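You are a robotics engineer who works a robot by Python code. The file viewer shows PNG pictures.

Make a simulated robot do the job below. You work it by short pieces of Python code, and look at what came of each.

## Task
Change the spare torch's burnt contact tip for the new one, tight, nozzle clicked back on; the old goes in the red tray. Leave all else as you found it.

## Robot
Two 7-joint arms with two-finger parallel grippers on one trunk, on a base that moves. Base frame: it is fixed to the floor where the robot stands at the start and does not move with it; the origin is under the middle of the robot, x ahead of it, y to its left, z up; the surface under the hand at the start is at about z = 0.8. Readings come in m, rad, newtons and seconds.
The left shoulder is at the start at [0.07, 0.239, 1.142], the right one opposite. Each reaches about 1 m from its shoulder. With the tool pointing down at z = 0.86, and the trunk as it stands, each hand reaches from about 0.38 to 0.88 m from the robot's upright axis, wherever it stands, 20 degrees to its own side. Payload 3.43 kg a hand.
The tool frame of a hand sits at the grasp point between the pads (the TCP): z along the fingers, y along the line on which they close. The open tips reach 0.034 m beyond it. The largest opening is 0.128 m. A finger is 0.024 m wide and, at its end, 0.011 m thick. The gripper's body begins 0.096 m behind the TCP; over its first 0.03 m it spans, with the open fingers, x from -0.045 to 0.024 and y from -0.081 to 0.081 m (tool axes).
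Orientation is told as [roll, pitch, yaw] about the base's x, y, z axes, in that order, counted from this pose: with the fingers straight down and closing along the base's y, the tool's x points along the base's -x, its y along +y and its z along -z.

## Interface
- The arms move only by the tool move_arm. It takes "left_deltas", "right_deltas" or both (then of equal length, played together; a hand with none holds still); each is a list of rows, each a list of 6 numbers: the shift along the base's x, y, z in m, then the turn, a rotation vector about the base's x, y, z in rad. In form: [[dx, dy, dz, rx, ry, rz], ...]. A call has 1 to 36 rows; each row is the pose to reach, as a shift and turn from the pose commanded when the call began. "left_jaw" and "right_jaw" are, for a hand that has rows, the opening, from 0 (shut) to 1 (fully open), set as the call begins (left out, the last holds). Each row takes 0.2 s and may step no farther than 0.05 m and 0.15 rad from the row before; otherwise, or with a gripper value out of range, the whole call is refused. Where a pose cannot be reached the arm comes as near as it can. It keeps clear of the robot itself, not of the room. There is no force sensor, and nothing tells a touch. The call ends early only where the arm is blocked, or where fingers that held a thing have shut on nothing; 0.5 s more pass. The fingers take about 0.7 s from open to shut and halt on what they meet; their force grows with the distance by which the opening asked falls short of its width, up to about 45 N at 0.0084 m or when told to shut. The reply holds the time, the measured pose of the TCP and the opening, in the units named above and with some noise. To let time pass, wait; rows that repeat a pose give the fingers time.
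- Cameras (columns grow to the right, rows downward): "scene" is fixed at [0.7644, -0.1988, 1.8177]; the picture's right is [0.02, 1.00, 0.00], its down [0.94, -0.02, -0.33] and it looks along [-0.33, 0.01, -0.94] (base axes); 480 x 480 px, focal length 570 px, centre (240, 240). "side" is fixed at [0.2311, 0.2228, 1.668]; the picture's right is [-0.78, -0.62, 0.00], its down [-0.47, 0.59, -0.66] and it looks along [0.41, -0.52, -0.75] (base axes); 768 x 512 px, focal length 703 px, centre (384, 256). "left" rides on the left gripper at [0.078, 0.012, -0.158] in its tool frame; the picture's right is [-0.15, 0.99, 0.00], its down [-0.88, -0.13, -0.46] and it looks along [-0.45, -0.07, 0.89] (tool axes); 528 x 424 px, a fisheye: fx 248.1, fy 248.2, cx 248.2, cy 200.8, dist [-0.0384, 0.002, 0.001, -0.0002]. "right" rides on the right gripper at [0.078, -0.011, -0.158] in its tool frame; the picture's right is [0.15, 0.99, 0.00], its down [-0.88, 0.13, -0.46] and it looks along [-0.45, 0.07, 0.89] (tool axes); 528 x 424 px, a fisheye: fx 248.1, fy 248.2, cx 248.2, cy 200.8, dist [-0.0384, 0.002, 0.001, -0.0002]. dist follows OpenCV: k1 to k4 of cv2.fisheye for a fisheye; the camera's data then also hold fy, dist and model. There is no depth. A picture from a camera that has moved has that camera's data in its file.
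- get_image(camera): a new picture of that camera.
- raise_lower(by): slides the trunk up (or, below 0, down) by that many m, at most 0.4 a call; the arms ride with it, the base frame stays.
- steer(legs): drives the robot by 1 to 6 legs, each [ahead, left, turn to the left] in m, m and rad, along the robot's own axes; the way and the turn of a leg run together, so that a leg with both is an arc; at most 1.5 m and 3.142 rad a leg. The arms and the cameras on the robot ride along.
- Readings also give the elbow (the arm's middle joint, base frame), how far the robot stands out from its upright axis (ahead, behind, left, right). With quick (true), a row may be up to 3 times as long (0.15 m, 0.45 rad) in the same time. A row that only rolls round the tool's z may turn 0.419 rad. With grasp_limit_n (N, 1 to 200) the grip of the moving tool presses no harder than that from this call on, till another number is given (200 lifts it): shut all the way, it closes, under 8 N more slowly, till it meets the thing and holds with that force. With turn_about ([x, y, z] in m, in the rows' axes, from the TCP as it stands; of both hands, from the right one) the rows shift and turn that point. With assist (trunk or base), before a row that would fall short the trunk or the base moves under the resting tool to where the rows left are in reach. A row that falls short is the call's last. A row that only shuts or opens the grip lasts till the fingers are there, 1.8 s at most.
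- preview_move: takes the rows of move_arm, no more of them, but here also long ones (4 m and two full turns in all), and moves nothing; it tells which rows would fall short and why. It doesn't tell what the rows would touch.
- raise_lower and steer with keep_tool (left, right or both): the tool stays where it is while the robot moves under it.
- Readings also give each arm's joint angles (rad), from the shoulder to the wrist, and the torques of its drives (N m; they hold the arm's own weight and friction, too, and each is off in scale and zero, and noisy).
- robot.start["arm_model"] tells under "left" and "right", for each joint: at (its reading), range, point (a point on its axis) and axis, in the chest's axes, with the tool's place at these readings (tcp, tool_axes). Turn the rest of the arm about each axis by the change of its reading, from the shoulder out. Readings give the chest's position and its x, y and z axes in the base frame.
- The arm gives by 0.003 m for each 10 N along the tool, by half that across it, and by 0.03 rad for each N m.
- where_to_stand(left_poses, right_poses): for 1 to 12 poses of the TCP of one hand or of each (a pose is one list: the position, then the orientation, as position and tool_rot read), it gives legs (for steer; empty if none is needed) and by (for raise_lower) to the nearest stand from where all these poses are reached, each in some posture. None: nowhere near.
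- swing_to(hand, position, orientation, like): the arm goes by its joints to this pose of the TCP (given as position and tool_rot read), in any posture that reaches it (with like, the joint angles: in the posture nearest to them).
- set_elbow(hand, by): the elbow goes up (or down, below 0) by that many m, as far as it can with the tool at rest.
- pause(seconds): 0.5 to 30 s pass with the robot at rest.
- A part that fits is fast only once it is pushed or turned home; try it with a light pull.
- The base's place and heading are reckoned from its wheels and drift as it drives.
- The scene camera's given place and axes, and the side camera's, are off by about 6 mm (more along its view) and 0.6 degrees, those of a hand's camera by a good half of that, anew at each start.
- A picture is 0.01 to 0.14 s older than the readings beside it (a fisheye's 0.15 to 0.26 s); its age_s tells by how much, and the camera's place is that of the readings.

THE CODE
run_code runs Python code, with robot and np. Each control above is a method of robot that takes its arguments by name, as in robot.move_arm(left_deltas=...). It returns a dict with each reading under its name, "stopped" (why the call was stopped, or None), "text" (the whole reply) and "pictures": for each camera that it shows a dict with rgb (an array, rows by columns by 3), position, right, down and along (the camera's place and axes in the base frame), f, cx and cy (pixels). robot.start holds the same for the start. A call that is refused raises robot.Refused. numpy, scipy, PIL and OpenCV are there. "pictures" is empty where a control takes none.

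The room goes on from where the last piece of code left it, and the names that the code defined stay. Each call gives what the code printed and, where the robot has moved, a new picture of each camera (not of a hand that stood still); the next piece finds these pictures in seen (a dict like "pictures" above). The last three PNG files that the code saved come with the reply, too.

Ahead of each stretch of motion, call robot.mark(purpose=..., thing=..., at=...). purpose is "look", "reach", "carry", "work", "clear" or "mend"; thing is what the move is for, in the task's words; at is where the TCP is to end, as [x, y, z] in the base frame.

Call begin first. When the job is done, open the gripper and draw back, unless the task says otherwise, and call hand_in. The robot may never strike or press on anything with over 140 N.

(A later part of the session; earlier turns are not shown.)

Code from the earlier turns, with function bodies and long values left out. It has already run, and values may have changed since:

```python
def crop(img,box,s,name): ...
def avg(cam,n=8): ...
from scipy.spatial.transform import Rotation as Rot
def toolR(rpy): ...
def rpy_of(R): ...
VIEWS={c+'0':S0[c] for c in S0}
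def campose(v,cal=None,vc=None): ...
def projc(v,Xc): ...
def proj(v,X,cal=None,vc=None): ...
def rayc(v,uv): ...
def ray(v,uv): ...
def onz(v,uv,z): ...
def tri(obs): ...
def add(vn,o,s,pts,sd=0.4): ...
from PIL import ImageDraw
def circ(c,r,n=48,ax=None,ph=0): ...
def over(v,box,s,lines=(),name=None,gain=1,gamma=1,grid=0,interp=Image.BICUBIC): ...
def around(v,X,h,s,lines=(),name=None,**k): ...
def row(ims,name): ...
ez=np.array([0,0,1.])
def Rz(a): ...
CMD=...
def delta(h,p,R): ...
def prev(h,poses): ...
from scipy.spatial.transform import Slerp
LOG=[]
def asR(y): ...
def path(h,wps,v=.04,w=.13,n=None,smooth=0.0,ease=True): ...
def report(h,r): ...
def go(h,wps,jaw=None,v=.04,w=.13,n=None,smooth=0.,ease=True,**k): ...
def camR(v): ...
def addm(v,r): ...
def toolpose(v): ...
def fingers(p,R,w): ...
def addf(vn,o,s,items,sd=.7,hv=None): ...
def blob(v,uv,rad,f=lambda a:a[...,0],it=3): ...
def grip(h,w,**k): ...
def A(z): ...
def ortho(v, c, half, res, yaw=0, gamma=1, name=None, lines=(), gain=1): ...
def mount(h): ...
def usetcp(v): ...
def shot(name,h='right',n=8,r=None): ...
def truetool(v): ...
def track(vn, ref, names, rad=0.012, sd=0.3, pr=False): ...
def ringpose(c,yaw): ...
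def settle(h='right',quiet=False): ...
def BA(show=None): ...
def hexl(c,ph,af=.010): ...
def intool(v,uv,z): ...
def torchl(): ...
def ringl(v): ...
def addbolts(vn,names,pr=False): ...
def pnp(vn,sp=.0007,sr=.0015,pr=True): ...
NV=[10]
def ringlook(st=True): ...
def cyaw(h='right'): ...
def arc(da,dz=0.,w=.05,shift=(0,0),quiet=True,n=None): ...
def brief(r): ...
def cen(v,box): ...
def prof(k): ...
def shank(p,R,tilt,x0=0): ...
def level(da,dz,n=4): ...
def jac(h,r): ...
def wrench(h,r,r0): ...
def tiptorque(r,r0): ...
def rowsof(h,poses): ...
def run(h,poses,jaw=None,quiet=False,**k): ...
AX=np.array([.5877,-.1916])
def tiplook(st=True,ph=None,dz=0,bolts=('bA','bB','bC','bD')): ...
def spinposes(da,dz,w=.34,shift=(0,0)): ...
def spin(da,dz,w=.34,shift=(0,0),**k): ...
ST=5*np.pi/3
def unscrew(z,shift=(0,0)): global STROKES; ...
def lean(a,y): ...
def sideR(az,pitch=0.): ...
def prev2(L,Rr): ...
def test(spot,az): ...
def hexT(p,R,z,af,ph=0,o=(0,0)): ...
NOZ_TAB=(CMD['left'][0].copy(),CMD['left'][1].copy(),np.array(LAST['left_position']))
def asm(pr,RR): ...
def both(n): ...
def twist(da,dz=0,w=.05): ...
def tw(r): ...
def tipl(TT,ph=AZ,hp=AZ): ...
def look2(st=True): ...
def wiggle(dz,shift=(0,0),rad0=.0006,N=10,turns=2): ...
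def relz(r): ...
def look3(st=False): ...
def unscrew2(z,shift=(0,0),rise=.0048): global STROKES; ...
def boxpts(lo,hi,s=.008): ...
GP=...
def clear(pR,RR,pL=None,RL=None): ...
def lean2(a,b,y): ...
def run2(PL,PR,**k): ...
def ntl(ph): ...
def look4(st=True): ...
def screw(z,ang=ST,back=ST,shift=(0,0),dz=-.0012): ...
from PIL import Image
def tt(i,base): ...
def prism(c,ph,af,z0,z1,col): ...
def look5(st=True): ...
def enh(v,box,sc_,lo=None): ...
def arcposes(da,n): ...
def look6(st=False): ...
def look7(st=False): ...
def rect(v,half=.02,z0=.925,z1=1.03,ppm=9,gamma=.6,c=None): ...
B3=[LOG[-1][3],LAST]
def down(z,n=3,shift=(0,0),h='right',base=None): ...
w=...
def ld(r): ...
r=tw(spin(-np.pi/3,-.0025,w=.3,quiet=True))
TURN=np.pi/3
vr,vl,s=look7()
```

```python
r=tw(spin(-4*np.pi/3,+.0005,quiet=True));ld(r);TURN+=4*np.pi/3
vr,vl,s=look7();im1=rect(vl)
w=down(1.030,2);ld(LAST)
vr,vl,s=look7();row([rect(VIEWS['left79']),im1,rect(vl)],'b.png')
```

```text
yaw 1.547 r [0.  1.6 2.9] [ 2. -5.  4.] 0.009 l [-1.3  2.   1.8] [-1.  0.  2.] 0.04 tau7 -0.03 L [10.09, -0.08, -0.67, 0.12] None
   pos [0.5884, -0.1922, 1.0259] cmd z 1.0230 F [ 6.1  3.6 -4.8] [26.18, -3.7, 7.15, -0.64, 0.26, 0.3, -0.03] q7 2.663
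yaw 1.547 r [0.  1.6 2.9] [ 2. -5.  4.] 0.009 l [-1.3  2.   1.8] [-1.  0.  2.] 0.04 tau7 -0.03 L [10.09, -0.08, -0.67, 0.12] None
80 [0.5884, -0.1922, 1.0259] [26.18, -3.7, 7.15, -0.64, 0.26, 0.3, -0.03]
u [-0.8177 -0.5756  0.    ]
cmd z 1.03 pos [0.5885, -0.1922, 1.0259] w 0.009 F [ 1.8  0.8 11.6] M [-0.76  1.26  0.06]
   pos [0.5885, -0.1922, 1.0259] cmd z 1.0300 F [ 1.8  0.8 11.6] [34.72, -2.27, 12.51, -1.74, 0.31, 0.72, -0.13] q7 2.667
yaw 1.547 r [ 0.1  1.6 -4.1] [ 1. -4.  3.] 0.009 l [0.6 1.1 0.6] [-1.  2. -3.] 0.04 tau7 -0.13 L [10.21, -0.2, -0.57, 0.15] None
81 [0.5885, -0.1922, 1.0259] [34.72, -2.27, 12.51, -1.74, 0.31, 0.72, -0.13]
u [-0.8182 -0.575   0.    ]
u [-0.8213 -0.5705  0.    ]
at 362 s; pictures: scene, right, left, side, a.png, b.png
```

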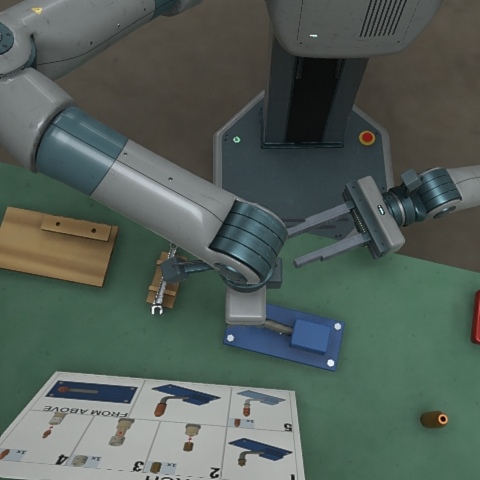

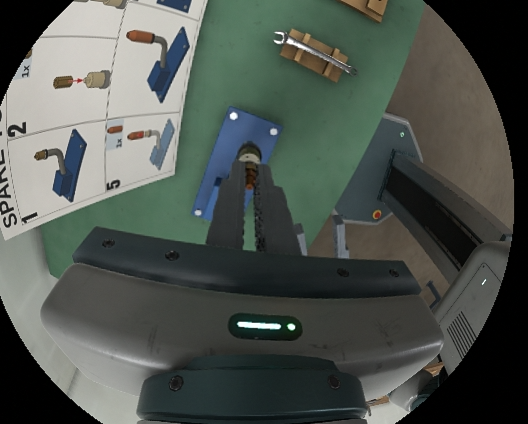

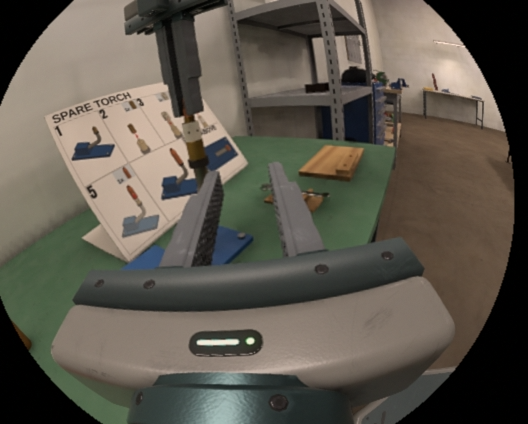

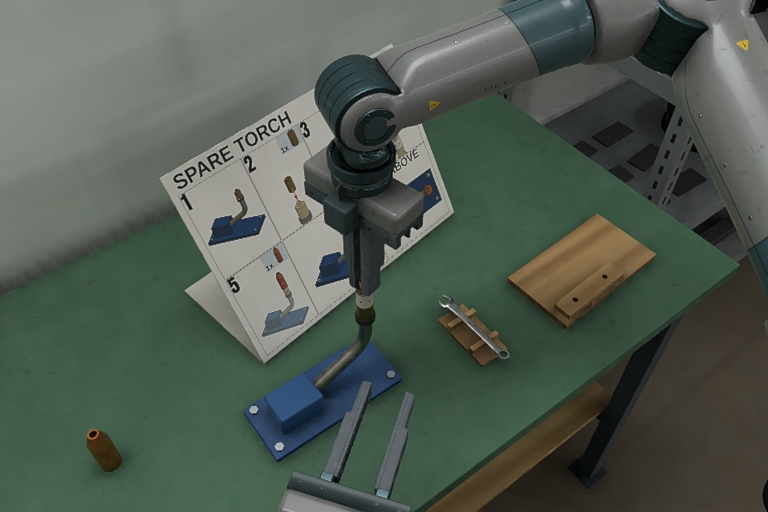

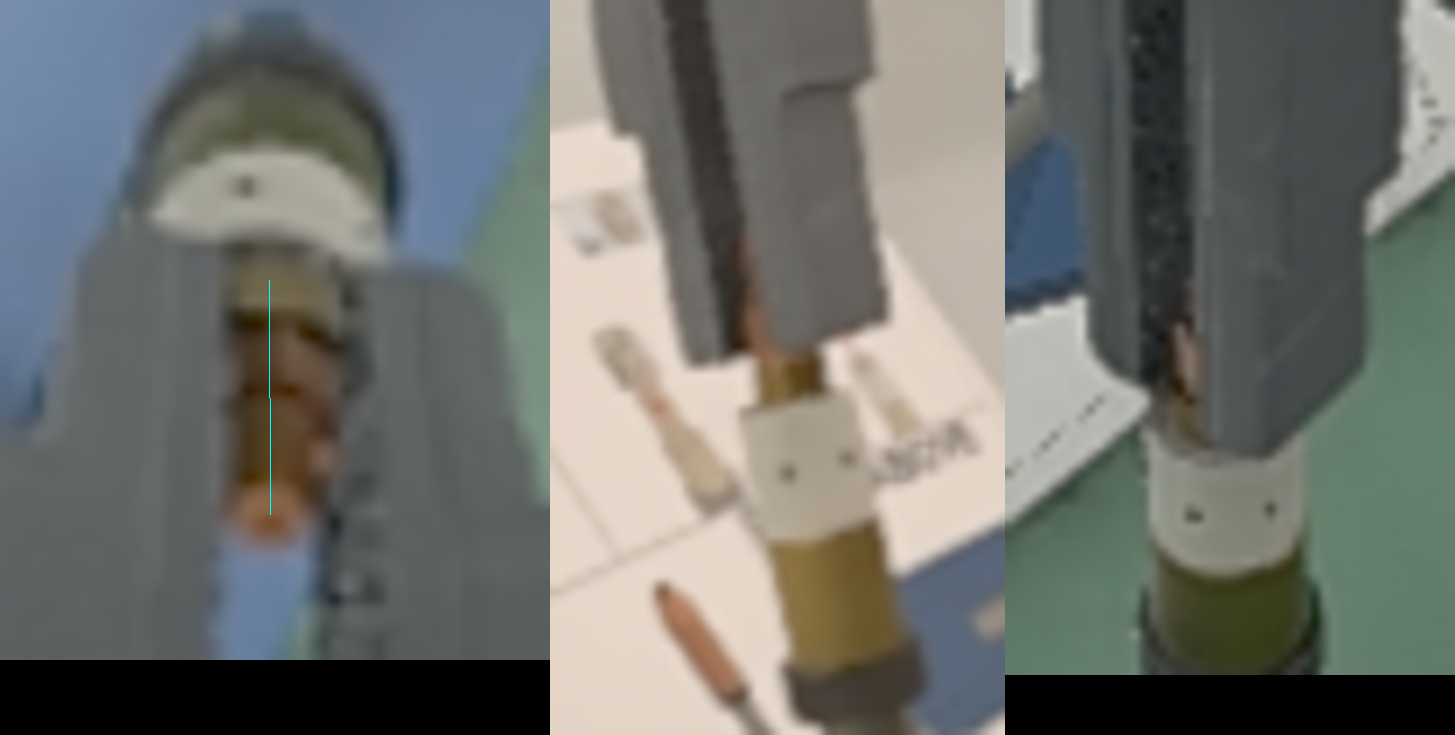

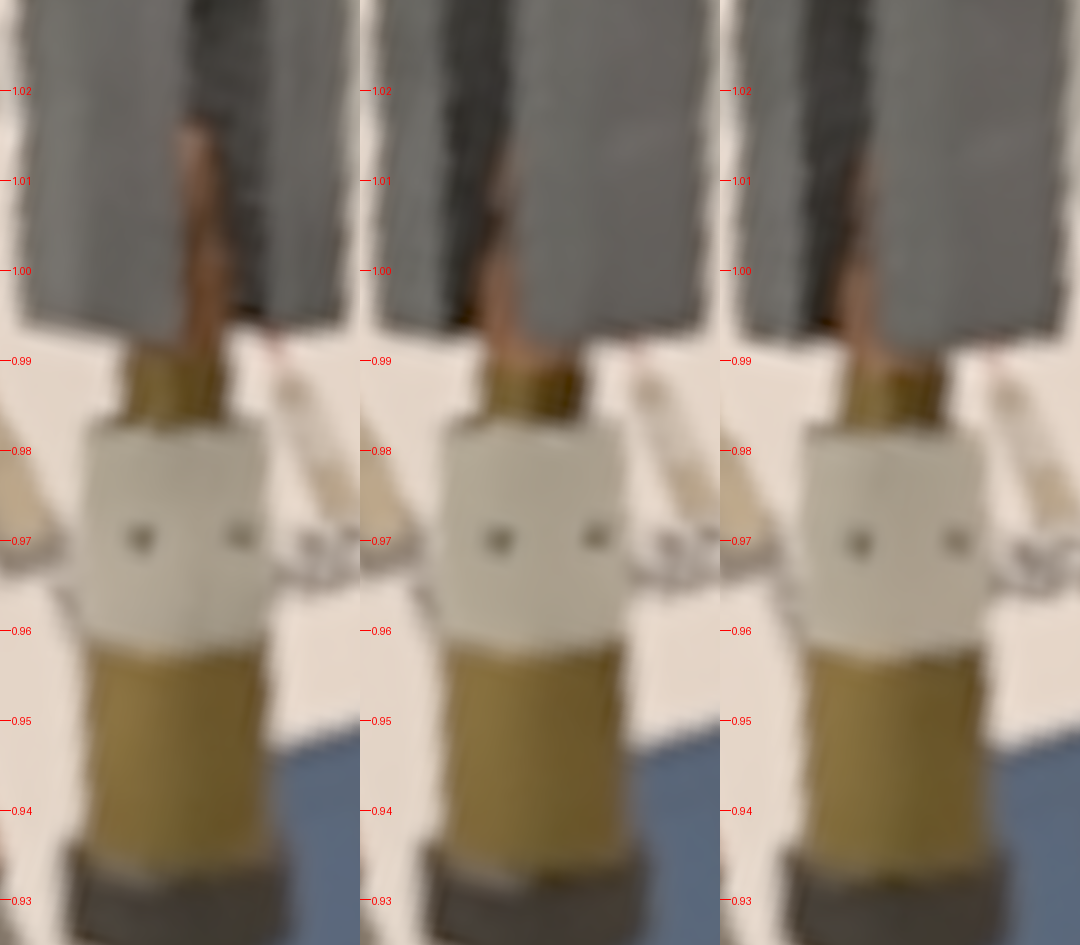

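```python
robot.mark(purpose='work',thing='tip holder onto the torch neck',at=[.5884,-.1938,1.0225])
def stroke(z,ang=ST,first=False):
    p,R=CMD['right']
    run('right',[(np.array([p[0],p[1],z+.0005 if first else p[2]]),R)],jaw=.021,quiet=True)
    tw(spin(ST,z-CMD['right'][0][2],w=.40,quiet=True))
    r0=tw(grip('right',0.0,quiet=True));ld(r0)
    if not .0083<r0['right_gripper_width']<.0102: return None
    r=tw(spin(-ang,-.0012*ang/ST,quiet=True));ld(r);return r
ims=[]
for i,z in enumerate((1.0256,1.0246,1.0236)):
    r=stroke(z,first=i==0)
    if r is None: break
    TURN+=ST
    vr,vl,s=look7();ims.append(rect(vl))
    if r['stopped'] or r['right_joint torques'][6]>.1 or r['right_gripper_width']>.0097: break
print(TURN/2/np.pi);row(ims,'b.png')
```

```text
yaw 0.500 r [-1.2  0.9  1.5] [ 5.  6. -1.] 0.0209 l [-1.4  0.4  0.1] [-1.  1. -1.] 0.04 tau7 -0.14 L [9.44, 0.01, -0.69, 0.22] None
yaw 0.500 r [-1.8  2.3 -0.6] [ 3. -3.  2.] 0.0087 l [-1.4  0.4  0.1] [-1.  1. -0.] 0.04 tau7 -0.04 L [9.15, 0.16, -0.66, 0.28] None
   pos [0.5866, -0.1915, 1.025] cmd z 1.0256 F [-2.3 -1.8 -0. ] [29.68, -0.92, 9.72, 0.01, -0.18, 0.06, -0.04] q7 -2.491
yaw 1.547 r [-0.3  1.1  1.1] [2. 1. 2.] 0.0087 l [-1.2  0.5  0. ] [-2.  2. -2.] 0.04 tau7 -0.03 L [9.21, -0.08, -0.82, 0.14] None
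   pos [0.5881, -0.1927, 1.0255] cmd z 1.0244 F [5.5 2.7 0.2] [28.82, -3.16, 8.69, -1.22, 0.25, 0.38, -0.03] q7 2.669
yaw 1.547 r [-0.3  1.1  1.1] [2. 1. 2.] 0.0087 l [-1.2  0.5  0. ] [-2.  2. -2.] 0.04 tau7 -0.03 L [9.21, -0.08, -0.82, 0.14] None
82 [0.5881, -0.1927, 1.0255] [28.82, -3.16, 8.69, -1.22, 0.25, 0.38, -0.03]
u [-0.8177 -0.5756  0.    ]
yaw 0.500 r [-1.   1.4  0.1] [4. 6. 3.] 0.0207 l [-1.4  0.4  0.2] [-2.  2. -0.] 0.04 tau7 -0.15 L [9.93, 0.07, -0.74, 0.23] None
yaw 0.500 r [-0.6  1.7  0.5] [4. 1. 2.] 0.0087 l [-1.4  0.6  0.2] [-2.  1. -1.] 0.04 tau7 0.0 L [10.27, -0.11, -0.72, 0.09] None
   pos [0.5878, -0.1921, 1.0251] cmd z 1.0246 F [ 0.1 -0.6  1.1] [29.52, -1.45, 9.89, -0.5, -0.33, 0.33, 0.0] q7 -2.492
yaw 1.547 r [-1.1  1.   1.5] [ 2.  1. -0.] 0.0087 l [-1.3  0.3  0.1] [ 0. -0. -0.] 0.04 tau7 -0.05 L [8.97, -0.07, -0.63, 0.17] None
   pos [0.5873, -0.1928, 1.0249] cmd z 1.0234 F [ 4.7  3.3 -0.4] [27.7, -3.24, 9.17, -0.89, 0.45, 0.19, -0.05] q7 2.672
yaw 1.547 r [-1.1  1.   1.5] [ 2.  1. -0.] 0.0087 l [-1.3  0.3  0.1] [ 0. -0. -0.] 0.04 tau7 -0.05 L [8.97, -0.07, -0.63, 0.17] None
83 [0.5873, -0.1928, 1.0249] [27.7, -3.24, 9.17, -0.89, 0.45, 0.19, -0.05]
u [-0.8163 -0.5776  0.    ]
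yaw 0.500 r [-0.8  2.  -0.4] [5. 1. 3.] 0.0206 l [-1.4  0.3  0.1] [-3.  2. -2.] 0.04 tau7 -0.13 L [9.79, 0.02, -0.67, 0.24] None
yaw 0.500 r [-0.8  1.8 -0.4] [5. 1. 3.] 0.0087 l [-1.4  0.5  0.1] [-1.  0.  1.] 0.04 tau7 -0.07 L [9.8, 0.03, -0.72, 0.22] None
   pos [0.5876, -0.192, 1.0232] cmd z 1.0236 F [ 0.6 -1.4  0.5] [29.17, -1.03, 9.9, -0.75, -0.28, 0.06, -0.07] q7 -2.491
yaw 1.547 r [-1.3  1.5 -0.6] [-1. -3. -3.] 0.0087 l [-1.2  0.1  0. ] [-1.  1. -0.] 0.04 tau7 -0.09 L [10.03, -0.03, -0.76, 0.1] None
   pos [0.5871, -0.1923, 1.0218] cmd z 1.0224 F [ 3.   3.2 -1. ] [28.42, -3.27, 9.2, -0.46, 0.44, -0.21, -0.09] q7 2.679
yaw 1.547 r [-1.3  1.5 -0.6] [-1. -3. -3.] 0.0087 l [-1.2  0.1  0. ] [-1.  1. -0.] 0.04 tau7 -0.09 L [10.03, -0.03, -0.76, 0.1] None
84 [0.5871, -0.1923, 1.0218] [28.42, -3.27, 9.2, -0.46, 0.44, -0.21, -0.09]
u [-0.8165 -0.5773  0.    ]
3.3333333333333335
at 388 s; pictures: scene, right, left, side, a.png, b.png
```

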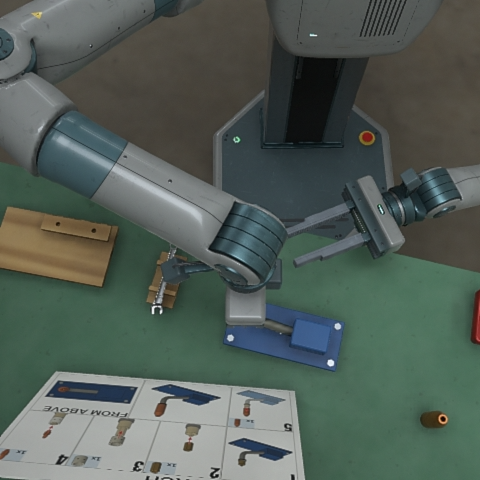

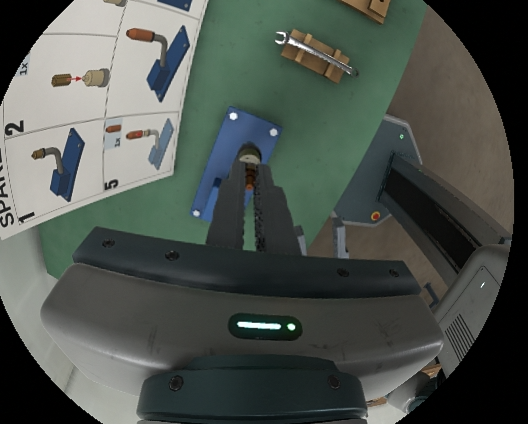

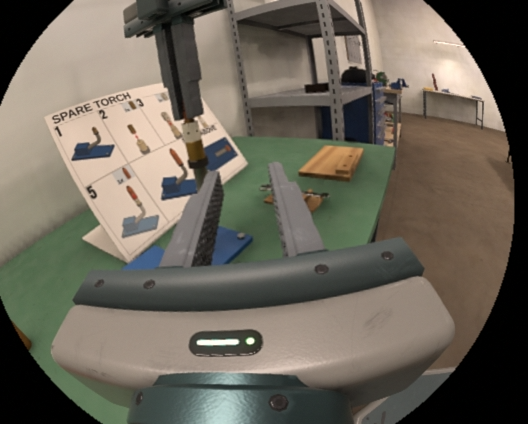

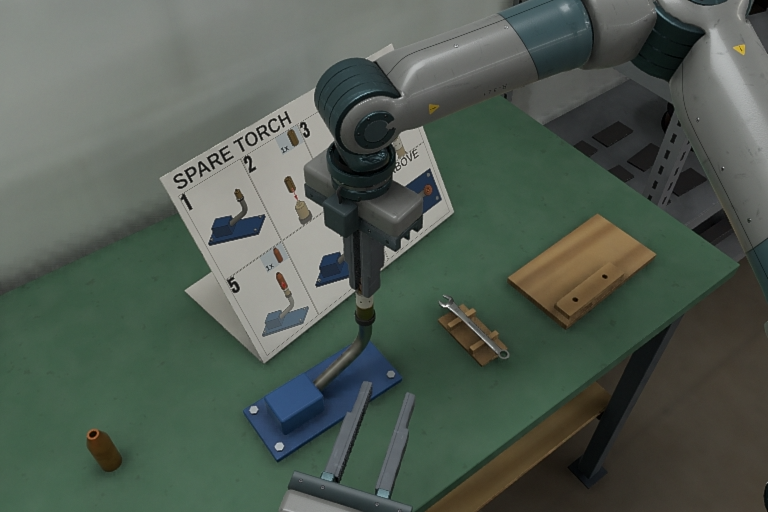

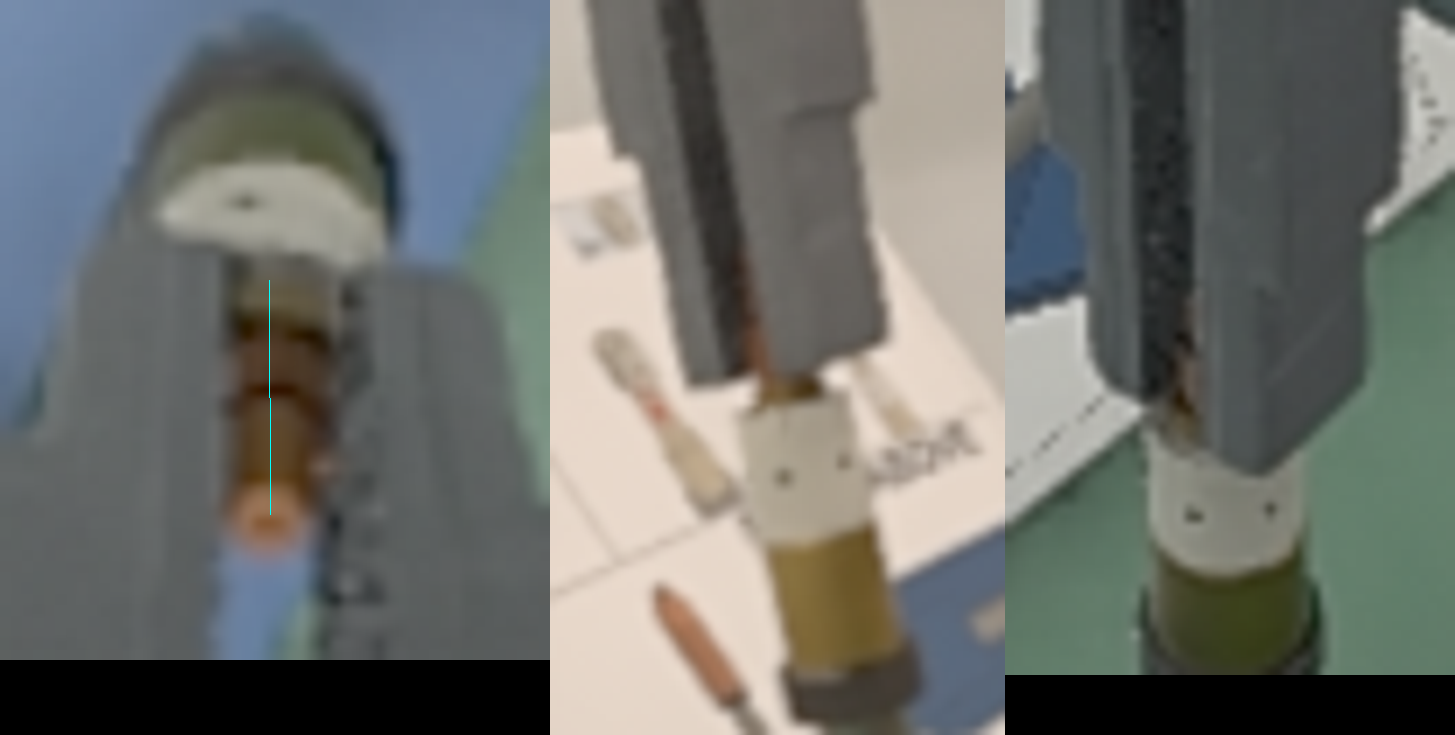

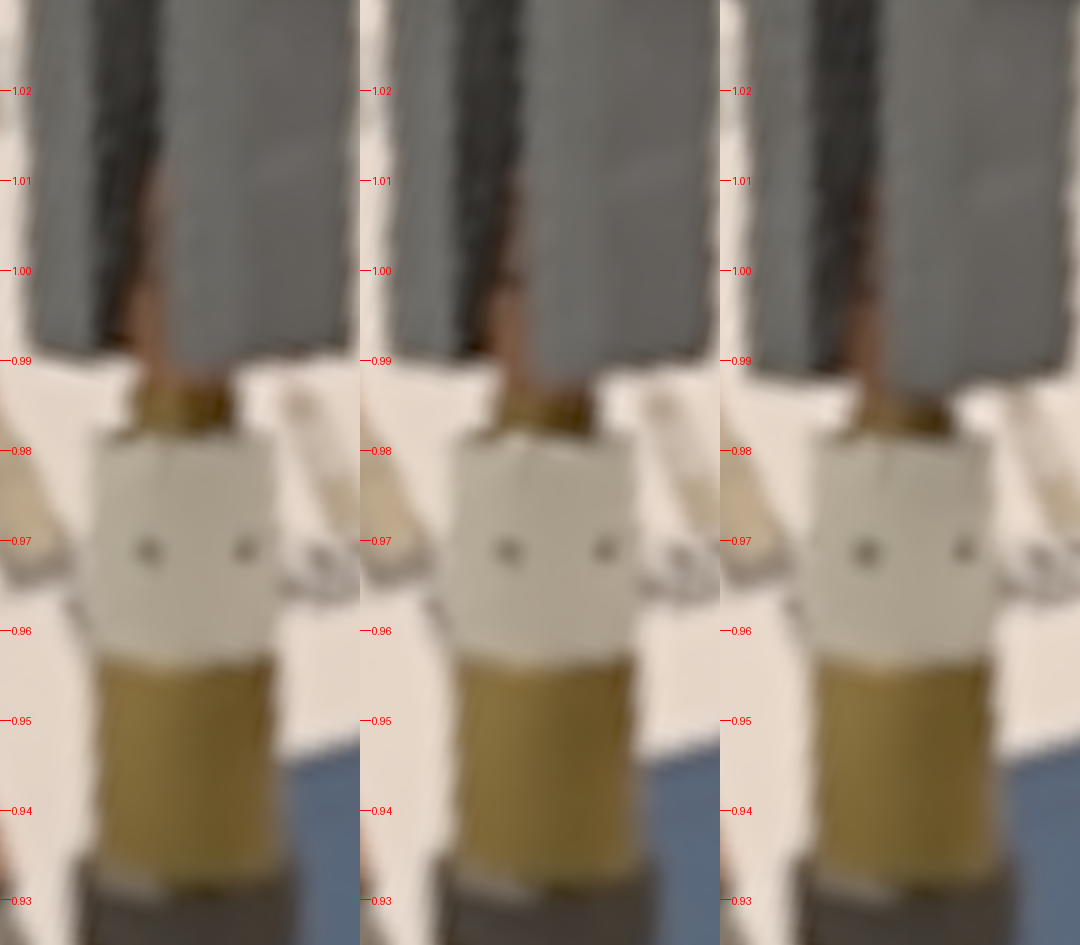

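```python
r=stroke(1.0222,ang=3.45)
HT=[]
if r is not None:
    TURN+=3.45
    for i in range(11):
        if r['right_joint torques'][6]>.24 or r['right_gripper_width']>.0093: break
        da=.16 if r['right_joint torques'][6]<.1 else .08
        r=twist(-da,-.00003,w=.16);TURN+=da;HT.append((TURN,r['right_joint torques'][6]));print('   turns %.3f'%(TURN/2/np.pi))
vr,vl,s=look7();rect(vl).save('b.png')
```

```text
yaw 0.500 r [-1.   1.3  0.5] [3. 4. 1.] 0.0211 l [-1.4  0.4  0.1] [-2.  2.  1.] 0.04 tau7 -0.1 L [8.97, 0.03, -0.73, 0.13] None
yaw 0.500 r [-1.4  1.3  0.4] [3. 1. 3.] 0.0087 l [-1.4  0.6  0.2] [-2.  1. -0.] 0.04 tau7 -0.11 L [9.26, 0.01, -0.62, 0.13] None
   pos [0.587, -0.1925, 1.0226] cmd z 1.0222 F [ 2.3 -0.6  0.9] [29.64, -1.48, 9.52, -0.99, -0.42, 0.3, -0.11] q7 -2.492
yaw -2.950 r [-0.1  3.2 -0.4] [ 2. -4. -5.] 0.0087 l [-1.   0.7 -0.1] [-1.  1. -2.] 0.04 tau7 -0.04 L [10.06, -0.21, -0.73, 0.31] None
   pos [0.5883, -0.1906, 1.021] cmd z 1.0214 F [-1.  -1.2  2.2] [29.24, -1.55, 8.75, -0.06, 0.55, 1.6, -0.04] q7 0.934
yaw -3.110 r [ 0.   2.9 -0.4] [ 4. -3. -4.] 0.0087 l [-1.1  0.8  0. ] [-2.  2. -0.] 0.04 tau7 -0.06 L [9.93, 0.12, -0.69, 0.21] None
   turns 3.908
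yaw 3.013 r [-0.1  2.7 -0.3] [ 8. -4. -7.] 0.0087 l [-1.1  0.8  0. ] [-1.  1. -1.] 0.04 tau7 -0.08 L [9.0, 0.06, -0.57, 0.15] None
   turns 3.933
yaw 2.853 r [-0.1  2.7 -0.4] [ 4. -4. -3.] 0.0087 l [-1.   0.5  0. ] [-1.  1. -3.] 0.04 tau7 0.05 L [9.65, 0.02, -0.68, 0.21] None
   turns 3.959
yaw 2.693 r [0.3 1.9 0.2] [ 3. -3. -3.] 0.0087 l [-1.   0.5  0. ] [-1.  1. -2.] 0.04 tau7 0.14 L [8.9, 0.07, -0.66, 0.07] None
   turns 3.984
yaw 2.613 r [0.1 1.8 0.2] [ 4. -6. -3.] 0.0087 l [-1.   0.5  0. ] [-1.  1.  2.] 0.04 tau7 0.16 L [9.92, 0.03, -0.68, 0.18] None
   turns 3.997
yaw 2.533 r [0.2 1.8 0.3] [ 7. -2.  3.] 0.0088 l [-1.   0.5  0. ] [-1.  1. -3.] 0.04 tau7 0.28 L [9.5, 0.0, -0.63, 0.23] None
   turns 4.010
yaw 2.533 r [0.2 1.8 0.3] [ 7. -2.  3.] 0.0088 l [-1.   0.5  0. ] [-1.  1. -3.] 0.04 tau7 0.28 L [9.5, 0.0, -0.63, 0.23] None
85 [0.5886, -0.192, 1.0215] [30.7, -2.39, 9.7, -0.91, 0.61, 1.08, 0.28]
u [-0.8182 -0.575   0.    ]
at 400 s; pictures: scene, right, side, a.png, b.png
```

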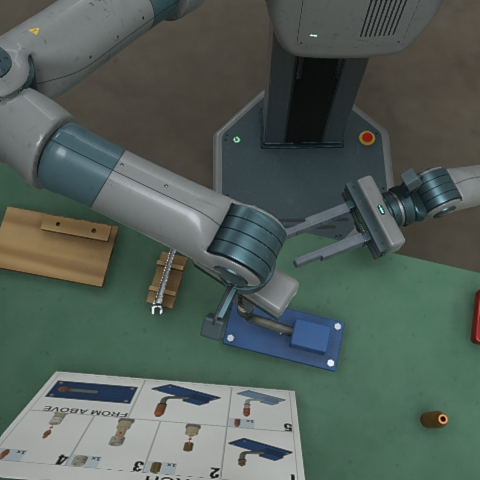

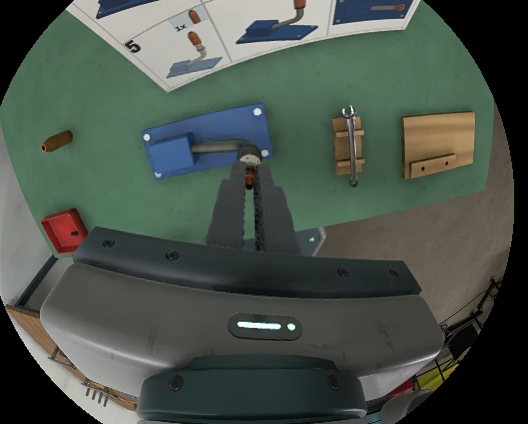

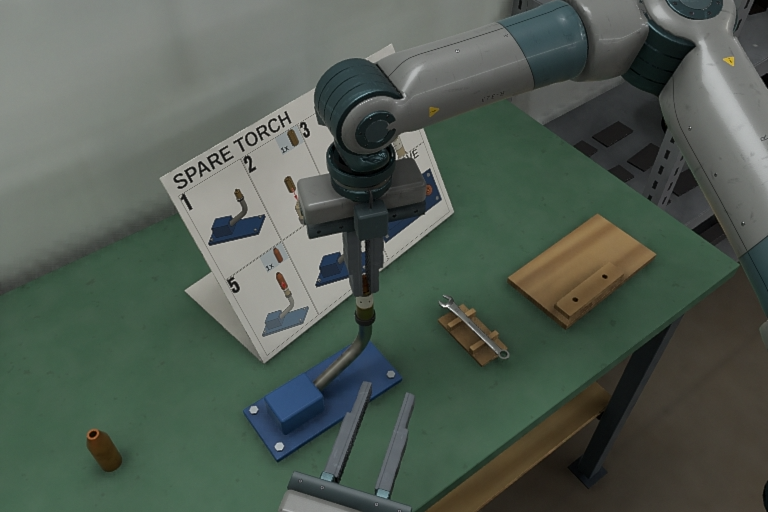

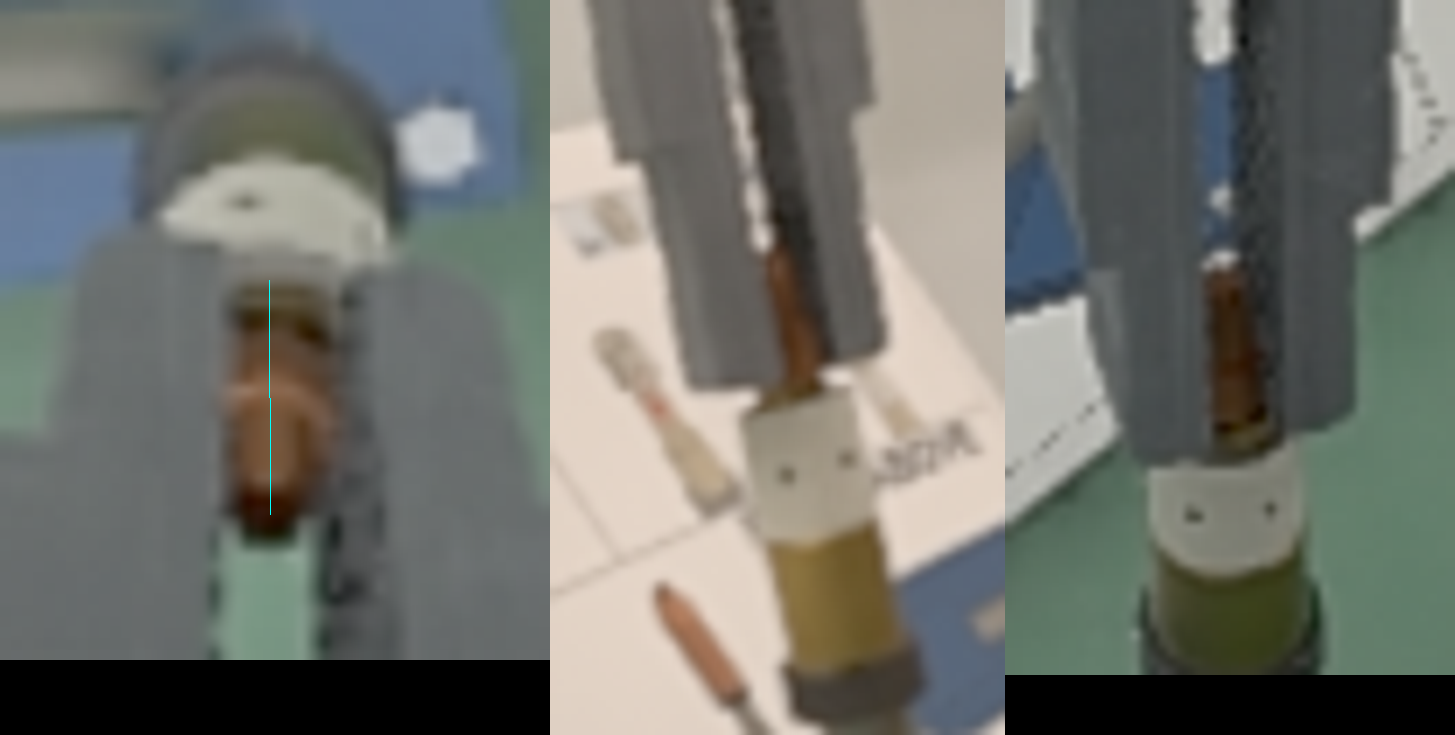

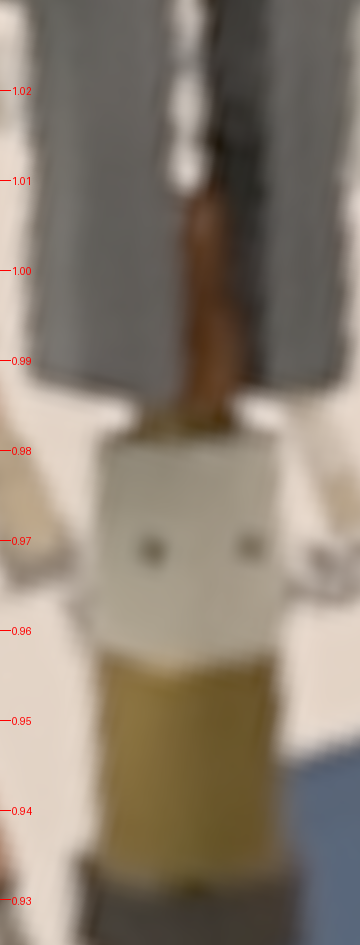

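```python
for i in range(3):
    r=twist(-.07,0,w=.07);TURN+=.07;HT.append((TURN,r['right_joint torques'][6]));print('   turns %.3f'%(TURN/2/np.pi))
    if r['right_joint torques'][6]>.45 or r['right_gripper_width']>.0092: break
vr,vl,s=look7()
```

```text
yaw 2.463 r [0.  2.1 0.4] [ 1. -5.  4.] 0.0088 l [-1.2  0.5  0. ] [-2.  2. -1.] 0.04 tau7 0.23 L [9.12, 0.08, -0.7, 0.22] None
   turns 4.021
yaw 2.393 r [0.1 2.1 0.3] [ 1. -5.  3.] 0.0094 l [-1.3  0.5  0.1] [-1.  0. -3.] 0.04 tau7 0.31 L [9.76, -0.03, -0.6, 0.15] None
   turns 4.032
yaw 2.393 r [0.1 2.1 0.3] [ 1. -5.  3.] 0.0094 l [-1.3  0.5  0.1] [-1.  0. -3.] 0.04 tau7 0.31 L [9.76, -0.03, -0.6, 0.15] None
86 [0.5885, -0.1917, 1.0215] [29.18, -1.92, 8.76, -0.96, 0.16, 0.62, 0.31]
at 402 s; pictures: scene, right, left, side, a.png
```

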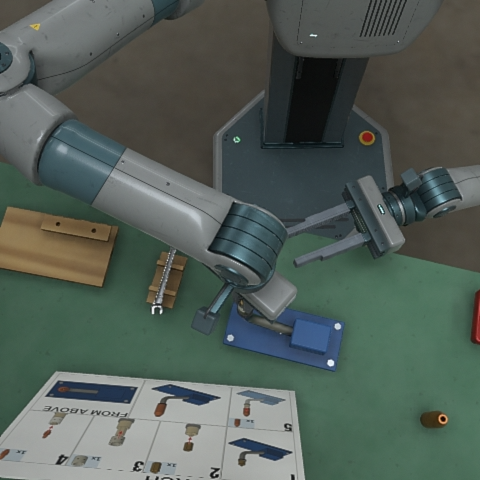

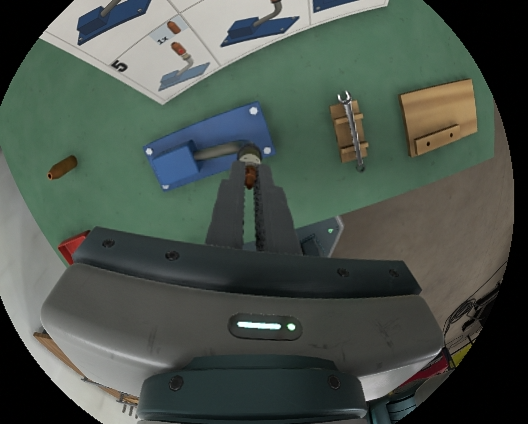

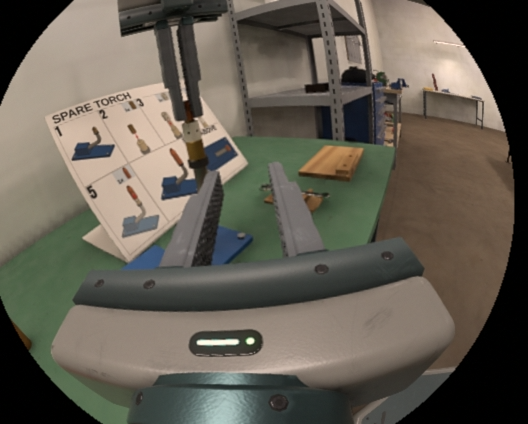

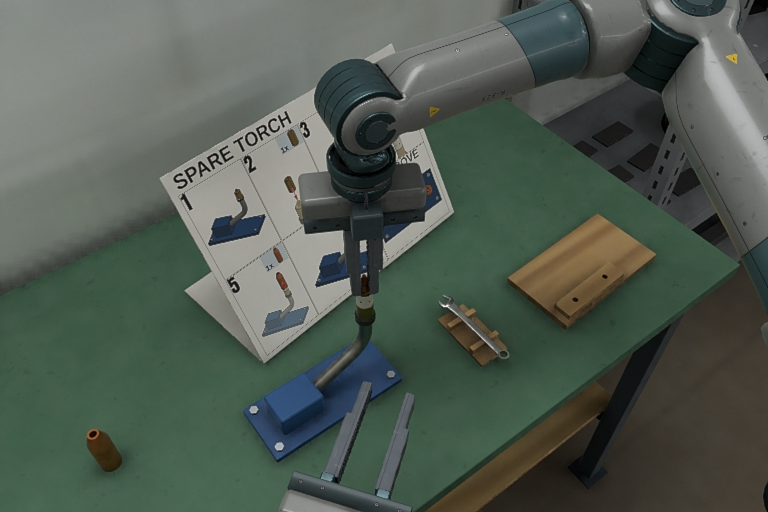

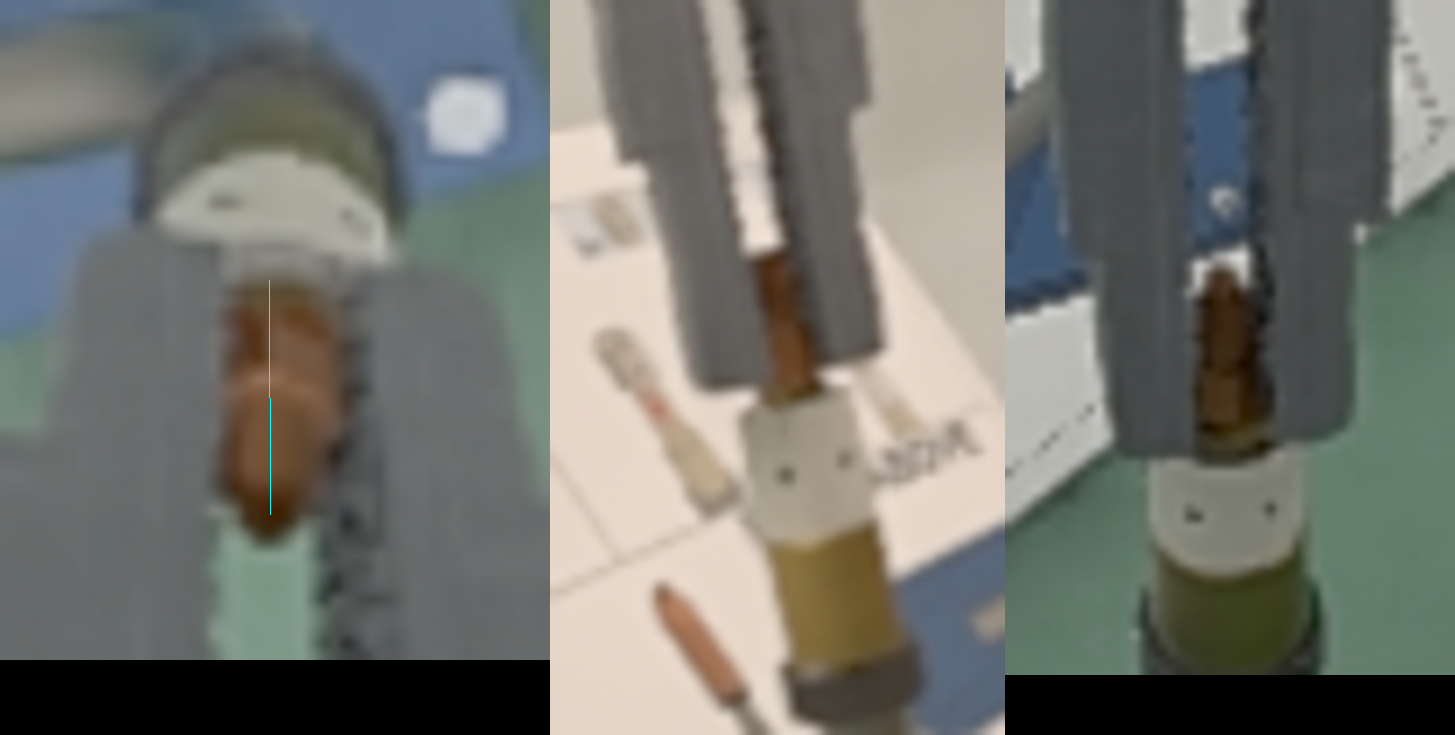

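```python
print(robot.start['right_position'],robot.start['right_tool_rot'],robot.start['left_position'],robot.start['left_tool_rot'])
PARK=np.array([.47,-.46,1.07])
robot.mark(purpose='clear',thing='new contact tip',at=[float(x) for x in PARK])
grip('right',.04,quiet=True)
vr,vl,s=look7();N_SEAT=NV[0]
p_,R_=CMD['right'];pl_,Rl_=CMD['left']
Rn=NOZ_TAB[1];sl=Slerp([0,1],Rot.from_matrix([Rl_,Rn]))
hov=np.array([.76,.12,.93])
PL=path('left',[([.55,.02,.985],sl(.33).as_matrix()),([.74,.115,.975],sl(.88).as_matrix()),(hov,Rn)],v=.04,w=.135,smooth=1.)
PR=path('right',[(p_+[0,0,.05],R_),(PARK,R_)],v=.03,smooth=.6);PR+= [PR[-1]]*(len(PL)-len(PR))
print(len(PL),len(PR),np.round([clear(*a,*b) for a,b in zip(PR,PL)],3))
print(robot.preview_move(left_deltas=rowsof('left',PL),right_deltas=rowsof('right',PR))['text'])
print(np.round([ (p+GP@R.T)[:,2].min() for p,R in PL],3))
print(np.round([ np.linalg.norm((p+GP@R.T)[:,:2]-AX,axis=1).min() for p,R in PL],3))
row([rect(vl),rect(s),rect(VIEWS['side5'])],'b.png')
```

```text
[0.4194, -0.3124, 1.2297] [0.002, 0.002, 0.001] [0.5962, 0.037, 1.1537] [0.001, 0.002, -0.001]
yaw 2.393 r [-1.3  0.7  0.2] [ 2. -1.  1.] 0.0401 l [-1.4  0.3  0.1] [ 0. -0.  1.] 0.04 tau7 -0.06 L [9.79, 0.14, -0.58, 0.28] None
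87 [0.5871, -0.1931, 1.0214] [28.59, -3.14, 9.72, -1.09, -0.11, -0.13, -0.06]
15 15 [0.105 0.116 0.139 0.174 0.216 0.259 0.305 0.333 0.359 0.386 0.416 0.44  0.452 0.448 0.443]
every row is in reach
[0.896 0.913 0.934 0.942 0.946 0.946 0.944 0.94  0.938 0.936 0.934 0.93  0.919 0.904 0.894]
[0.109 0.118 0.133 0.15  0.168 0.184 0.199 0.216 0.236 0.254 0.253 0.253 0.25  0.246 0.243]
u [-0.8159 -0.5783  0.    ]
u [-0.758  -0.6523  0.    ]
u [-0.758  -0.6523  0.    ]
at 403 s; pictures: scene, right, side, a.png, b.png
```

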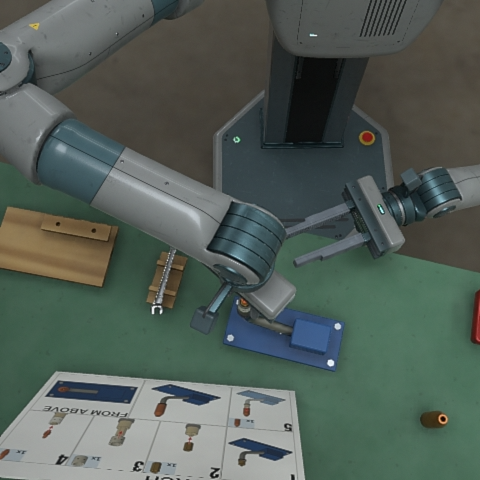

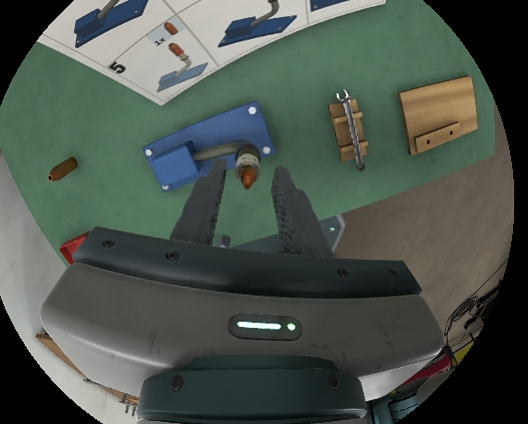

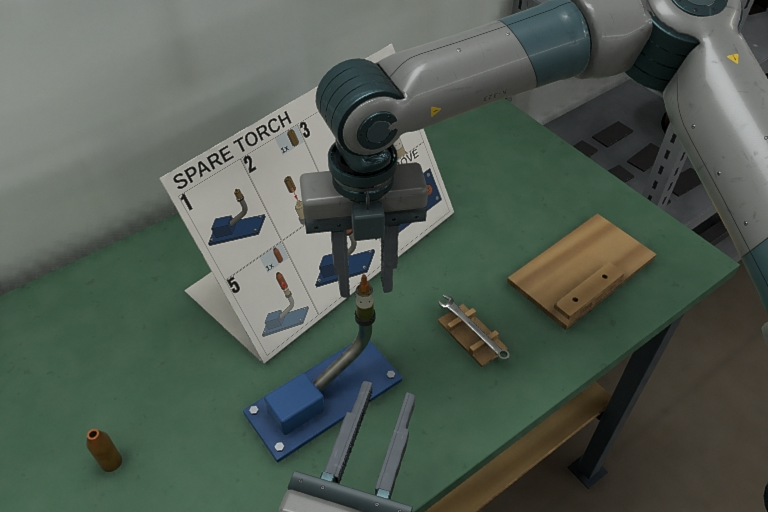

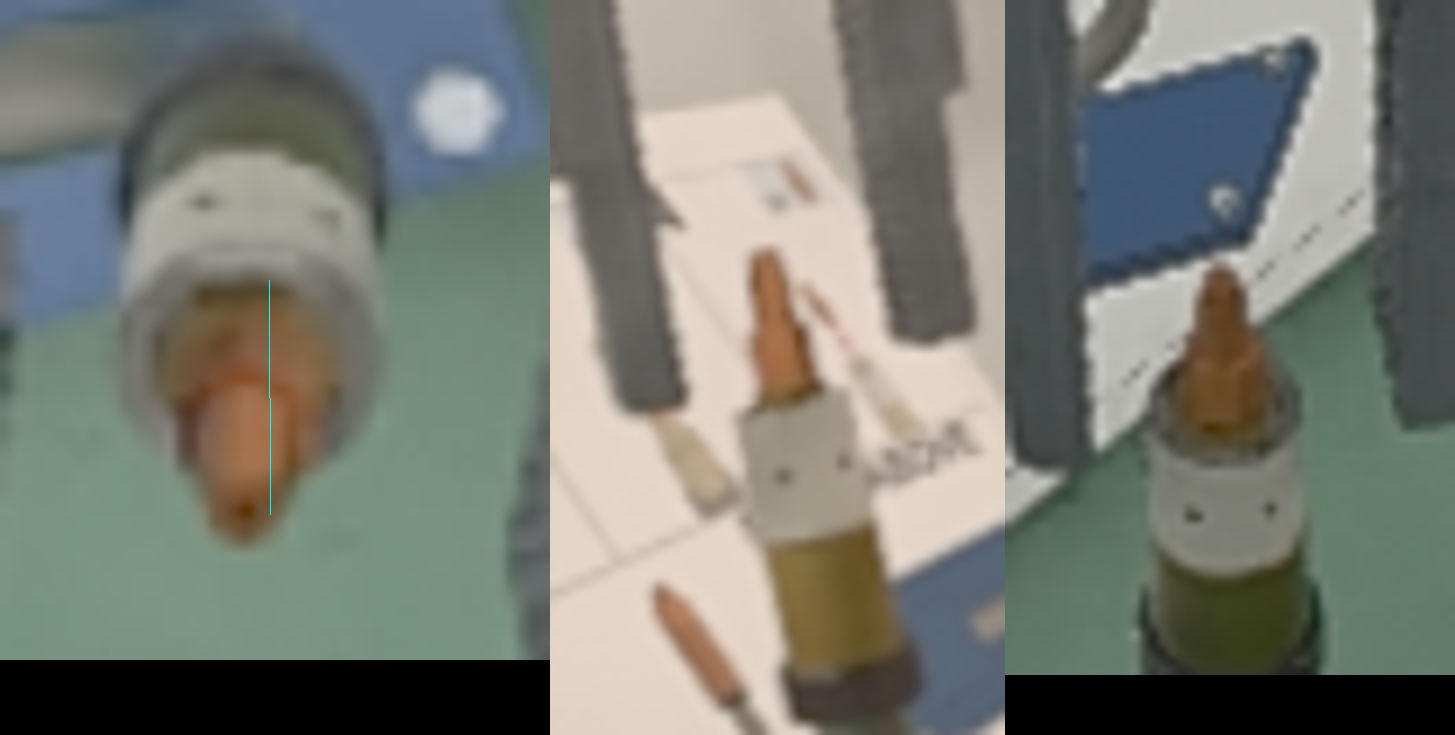

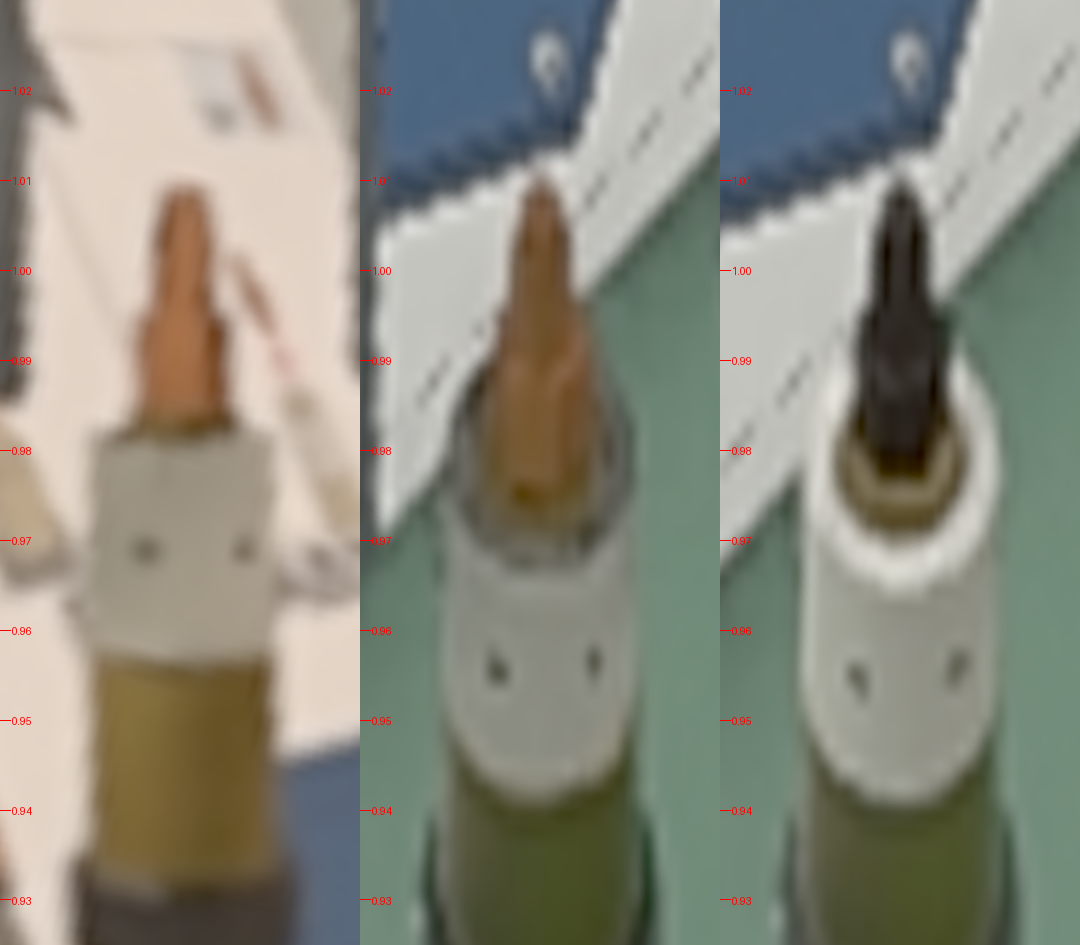

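```python
robot.mark(purpose='reach',thing='nozzle',at=[.76,.12,.847])
r=run2(PL,PR,left_jaw=.06/.128);settle('left');print(r['left_elbow'])
n=NV[0]=NV[0]+1;vl=shot('left%d'%n,'left');s=VIEWS['side%d'%n]=avg('side',4);sc=VIEWS['scene%d'%n]=avg('scene',4)
NZ=NOZ_TAB[2][:2]
def nozl(c,zb): return [(circ([c[0],c[1],zb+.078],.0075),(0,255,255)),(circ([c[0],c[1],zb],.014),(255,0,255))]
u=proj(vl,np.array([*NZ,.84]))
row([over(vl,(u[0]-35,u[1]-35,u[0]+35,u[1]+45),8,nozl(NZ,.796),gamma=.7),over(s,(70,400,140,485),7,nozl(NZ,.796),gamma=.7)],'a.png')
row([rect(s),rect(VIEWS['side5']),over(sc,(225,280,265,325),12,gamma=.8),over(VIEWS['scene5'],(225,280,265,325),12,gamma=.8)],'b.png')
print([k for k in VIEWS if k.startswith('left')][:12],u)
```

```text
left t 406.9 stop None pos [0.7596, 0.1206, 0.9308] rot [-0.003, 0.002, 1.001] err mm [-0.4  0.6  0.8] mrad [-3. -1.  1.] w 0.0603 
   q [1.541, 0.29, -1.419, 1.061, -1.665, 1.676, -1.375] tau [43.04, -1.09, 8.57, 1.87, -0.12, 0.36, 0.18] chest [0.0048, -0.001, 1.1428]
right t 406.9 stop None pos [0.4685, -0.459, 1.0717] rot [-0.002, -0.001, 2.394] err mm [-1.5  1.   1.7] mrad [ 2. -1.  1.] w 0.0401 
   q [2.164, 1.299, -1.803, 1.984, -1.29, 1.812, 1.449] tau [16.87, -8.93, 9.51, -0.57, -0.06, -0.15, -0.01] chest [0.0048, -0.001, 1.1428]
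left t 407.4 stop None pos [0.7596, 0.1206, 0.9308] rot [-0.003, 0.002, 1.001] err mm [-0.4  0.6  0.8] mrad [-3. -1.  1.] w 0.0603 
   q [1.541, 0.29, -1.419, 1.061, -1.665, 1.676, -1.375] tau [43.82, -2.16, 8.58, 1.23, 0.01, 0.4, 0.2] chest [0.0048, -0.001, 1.1428]
[0.4925, 0.3308, 1.1324]
u [-0.758  -0.6523  0.    ]
u [-0.758  -0.6523  0.    ]
['left0', 'left1', 'left2', 'left3', 'left4', 'leftP', 'left30', 'left31', 'left32', 'left33', 'left34', 'left36'] [247.5191 160.0625]
at 407 s; pictures: scene, right, left, side, a.png, b.png
```

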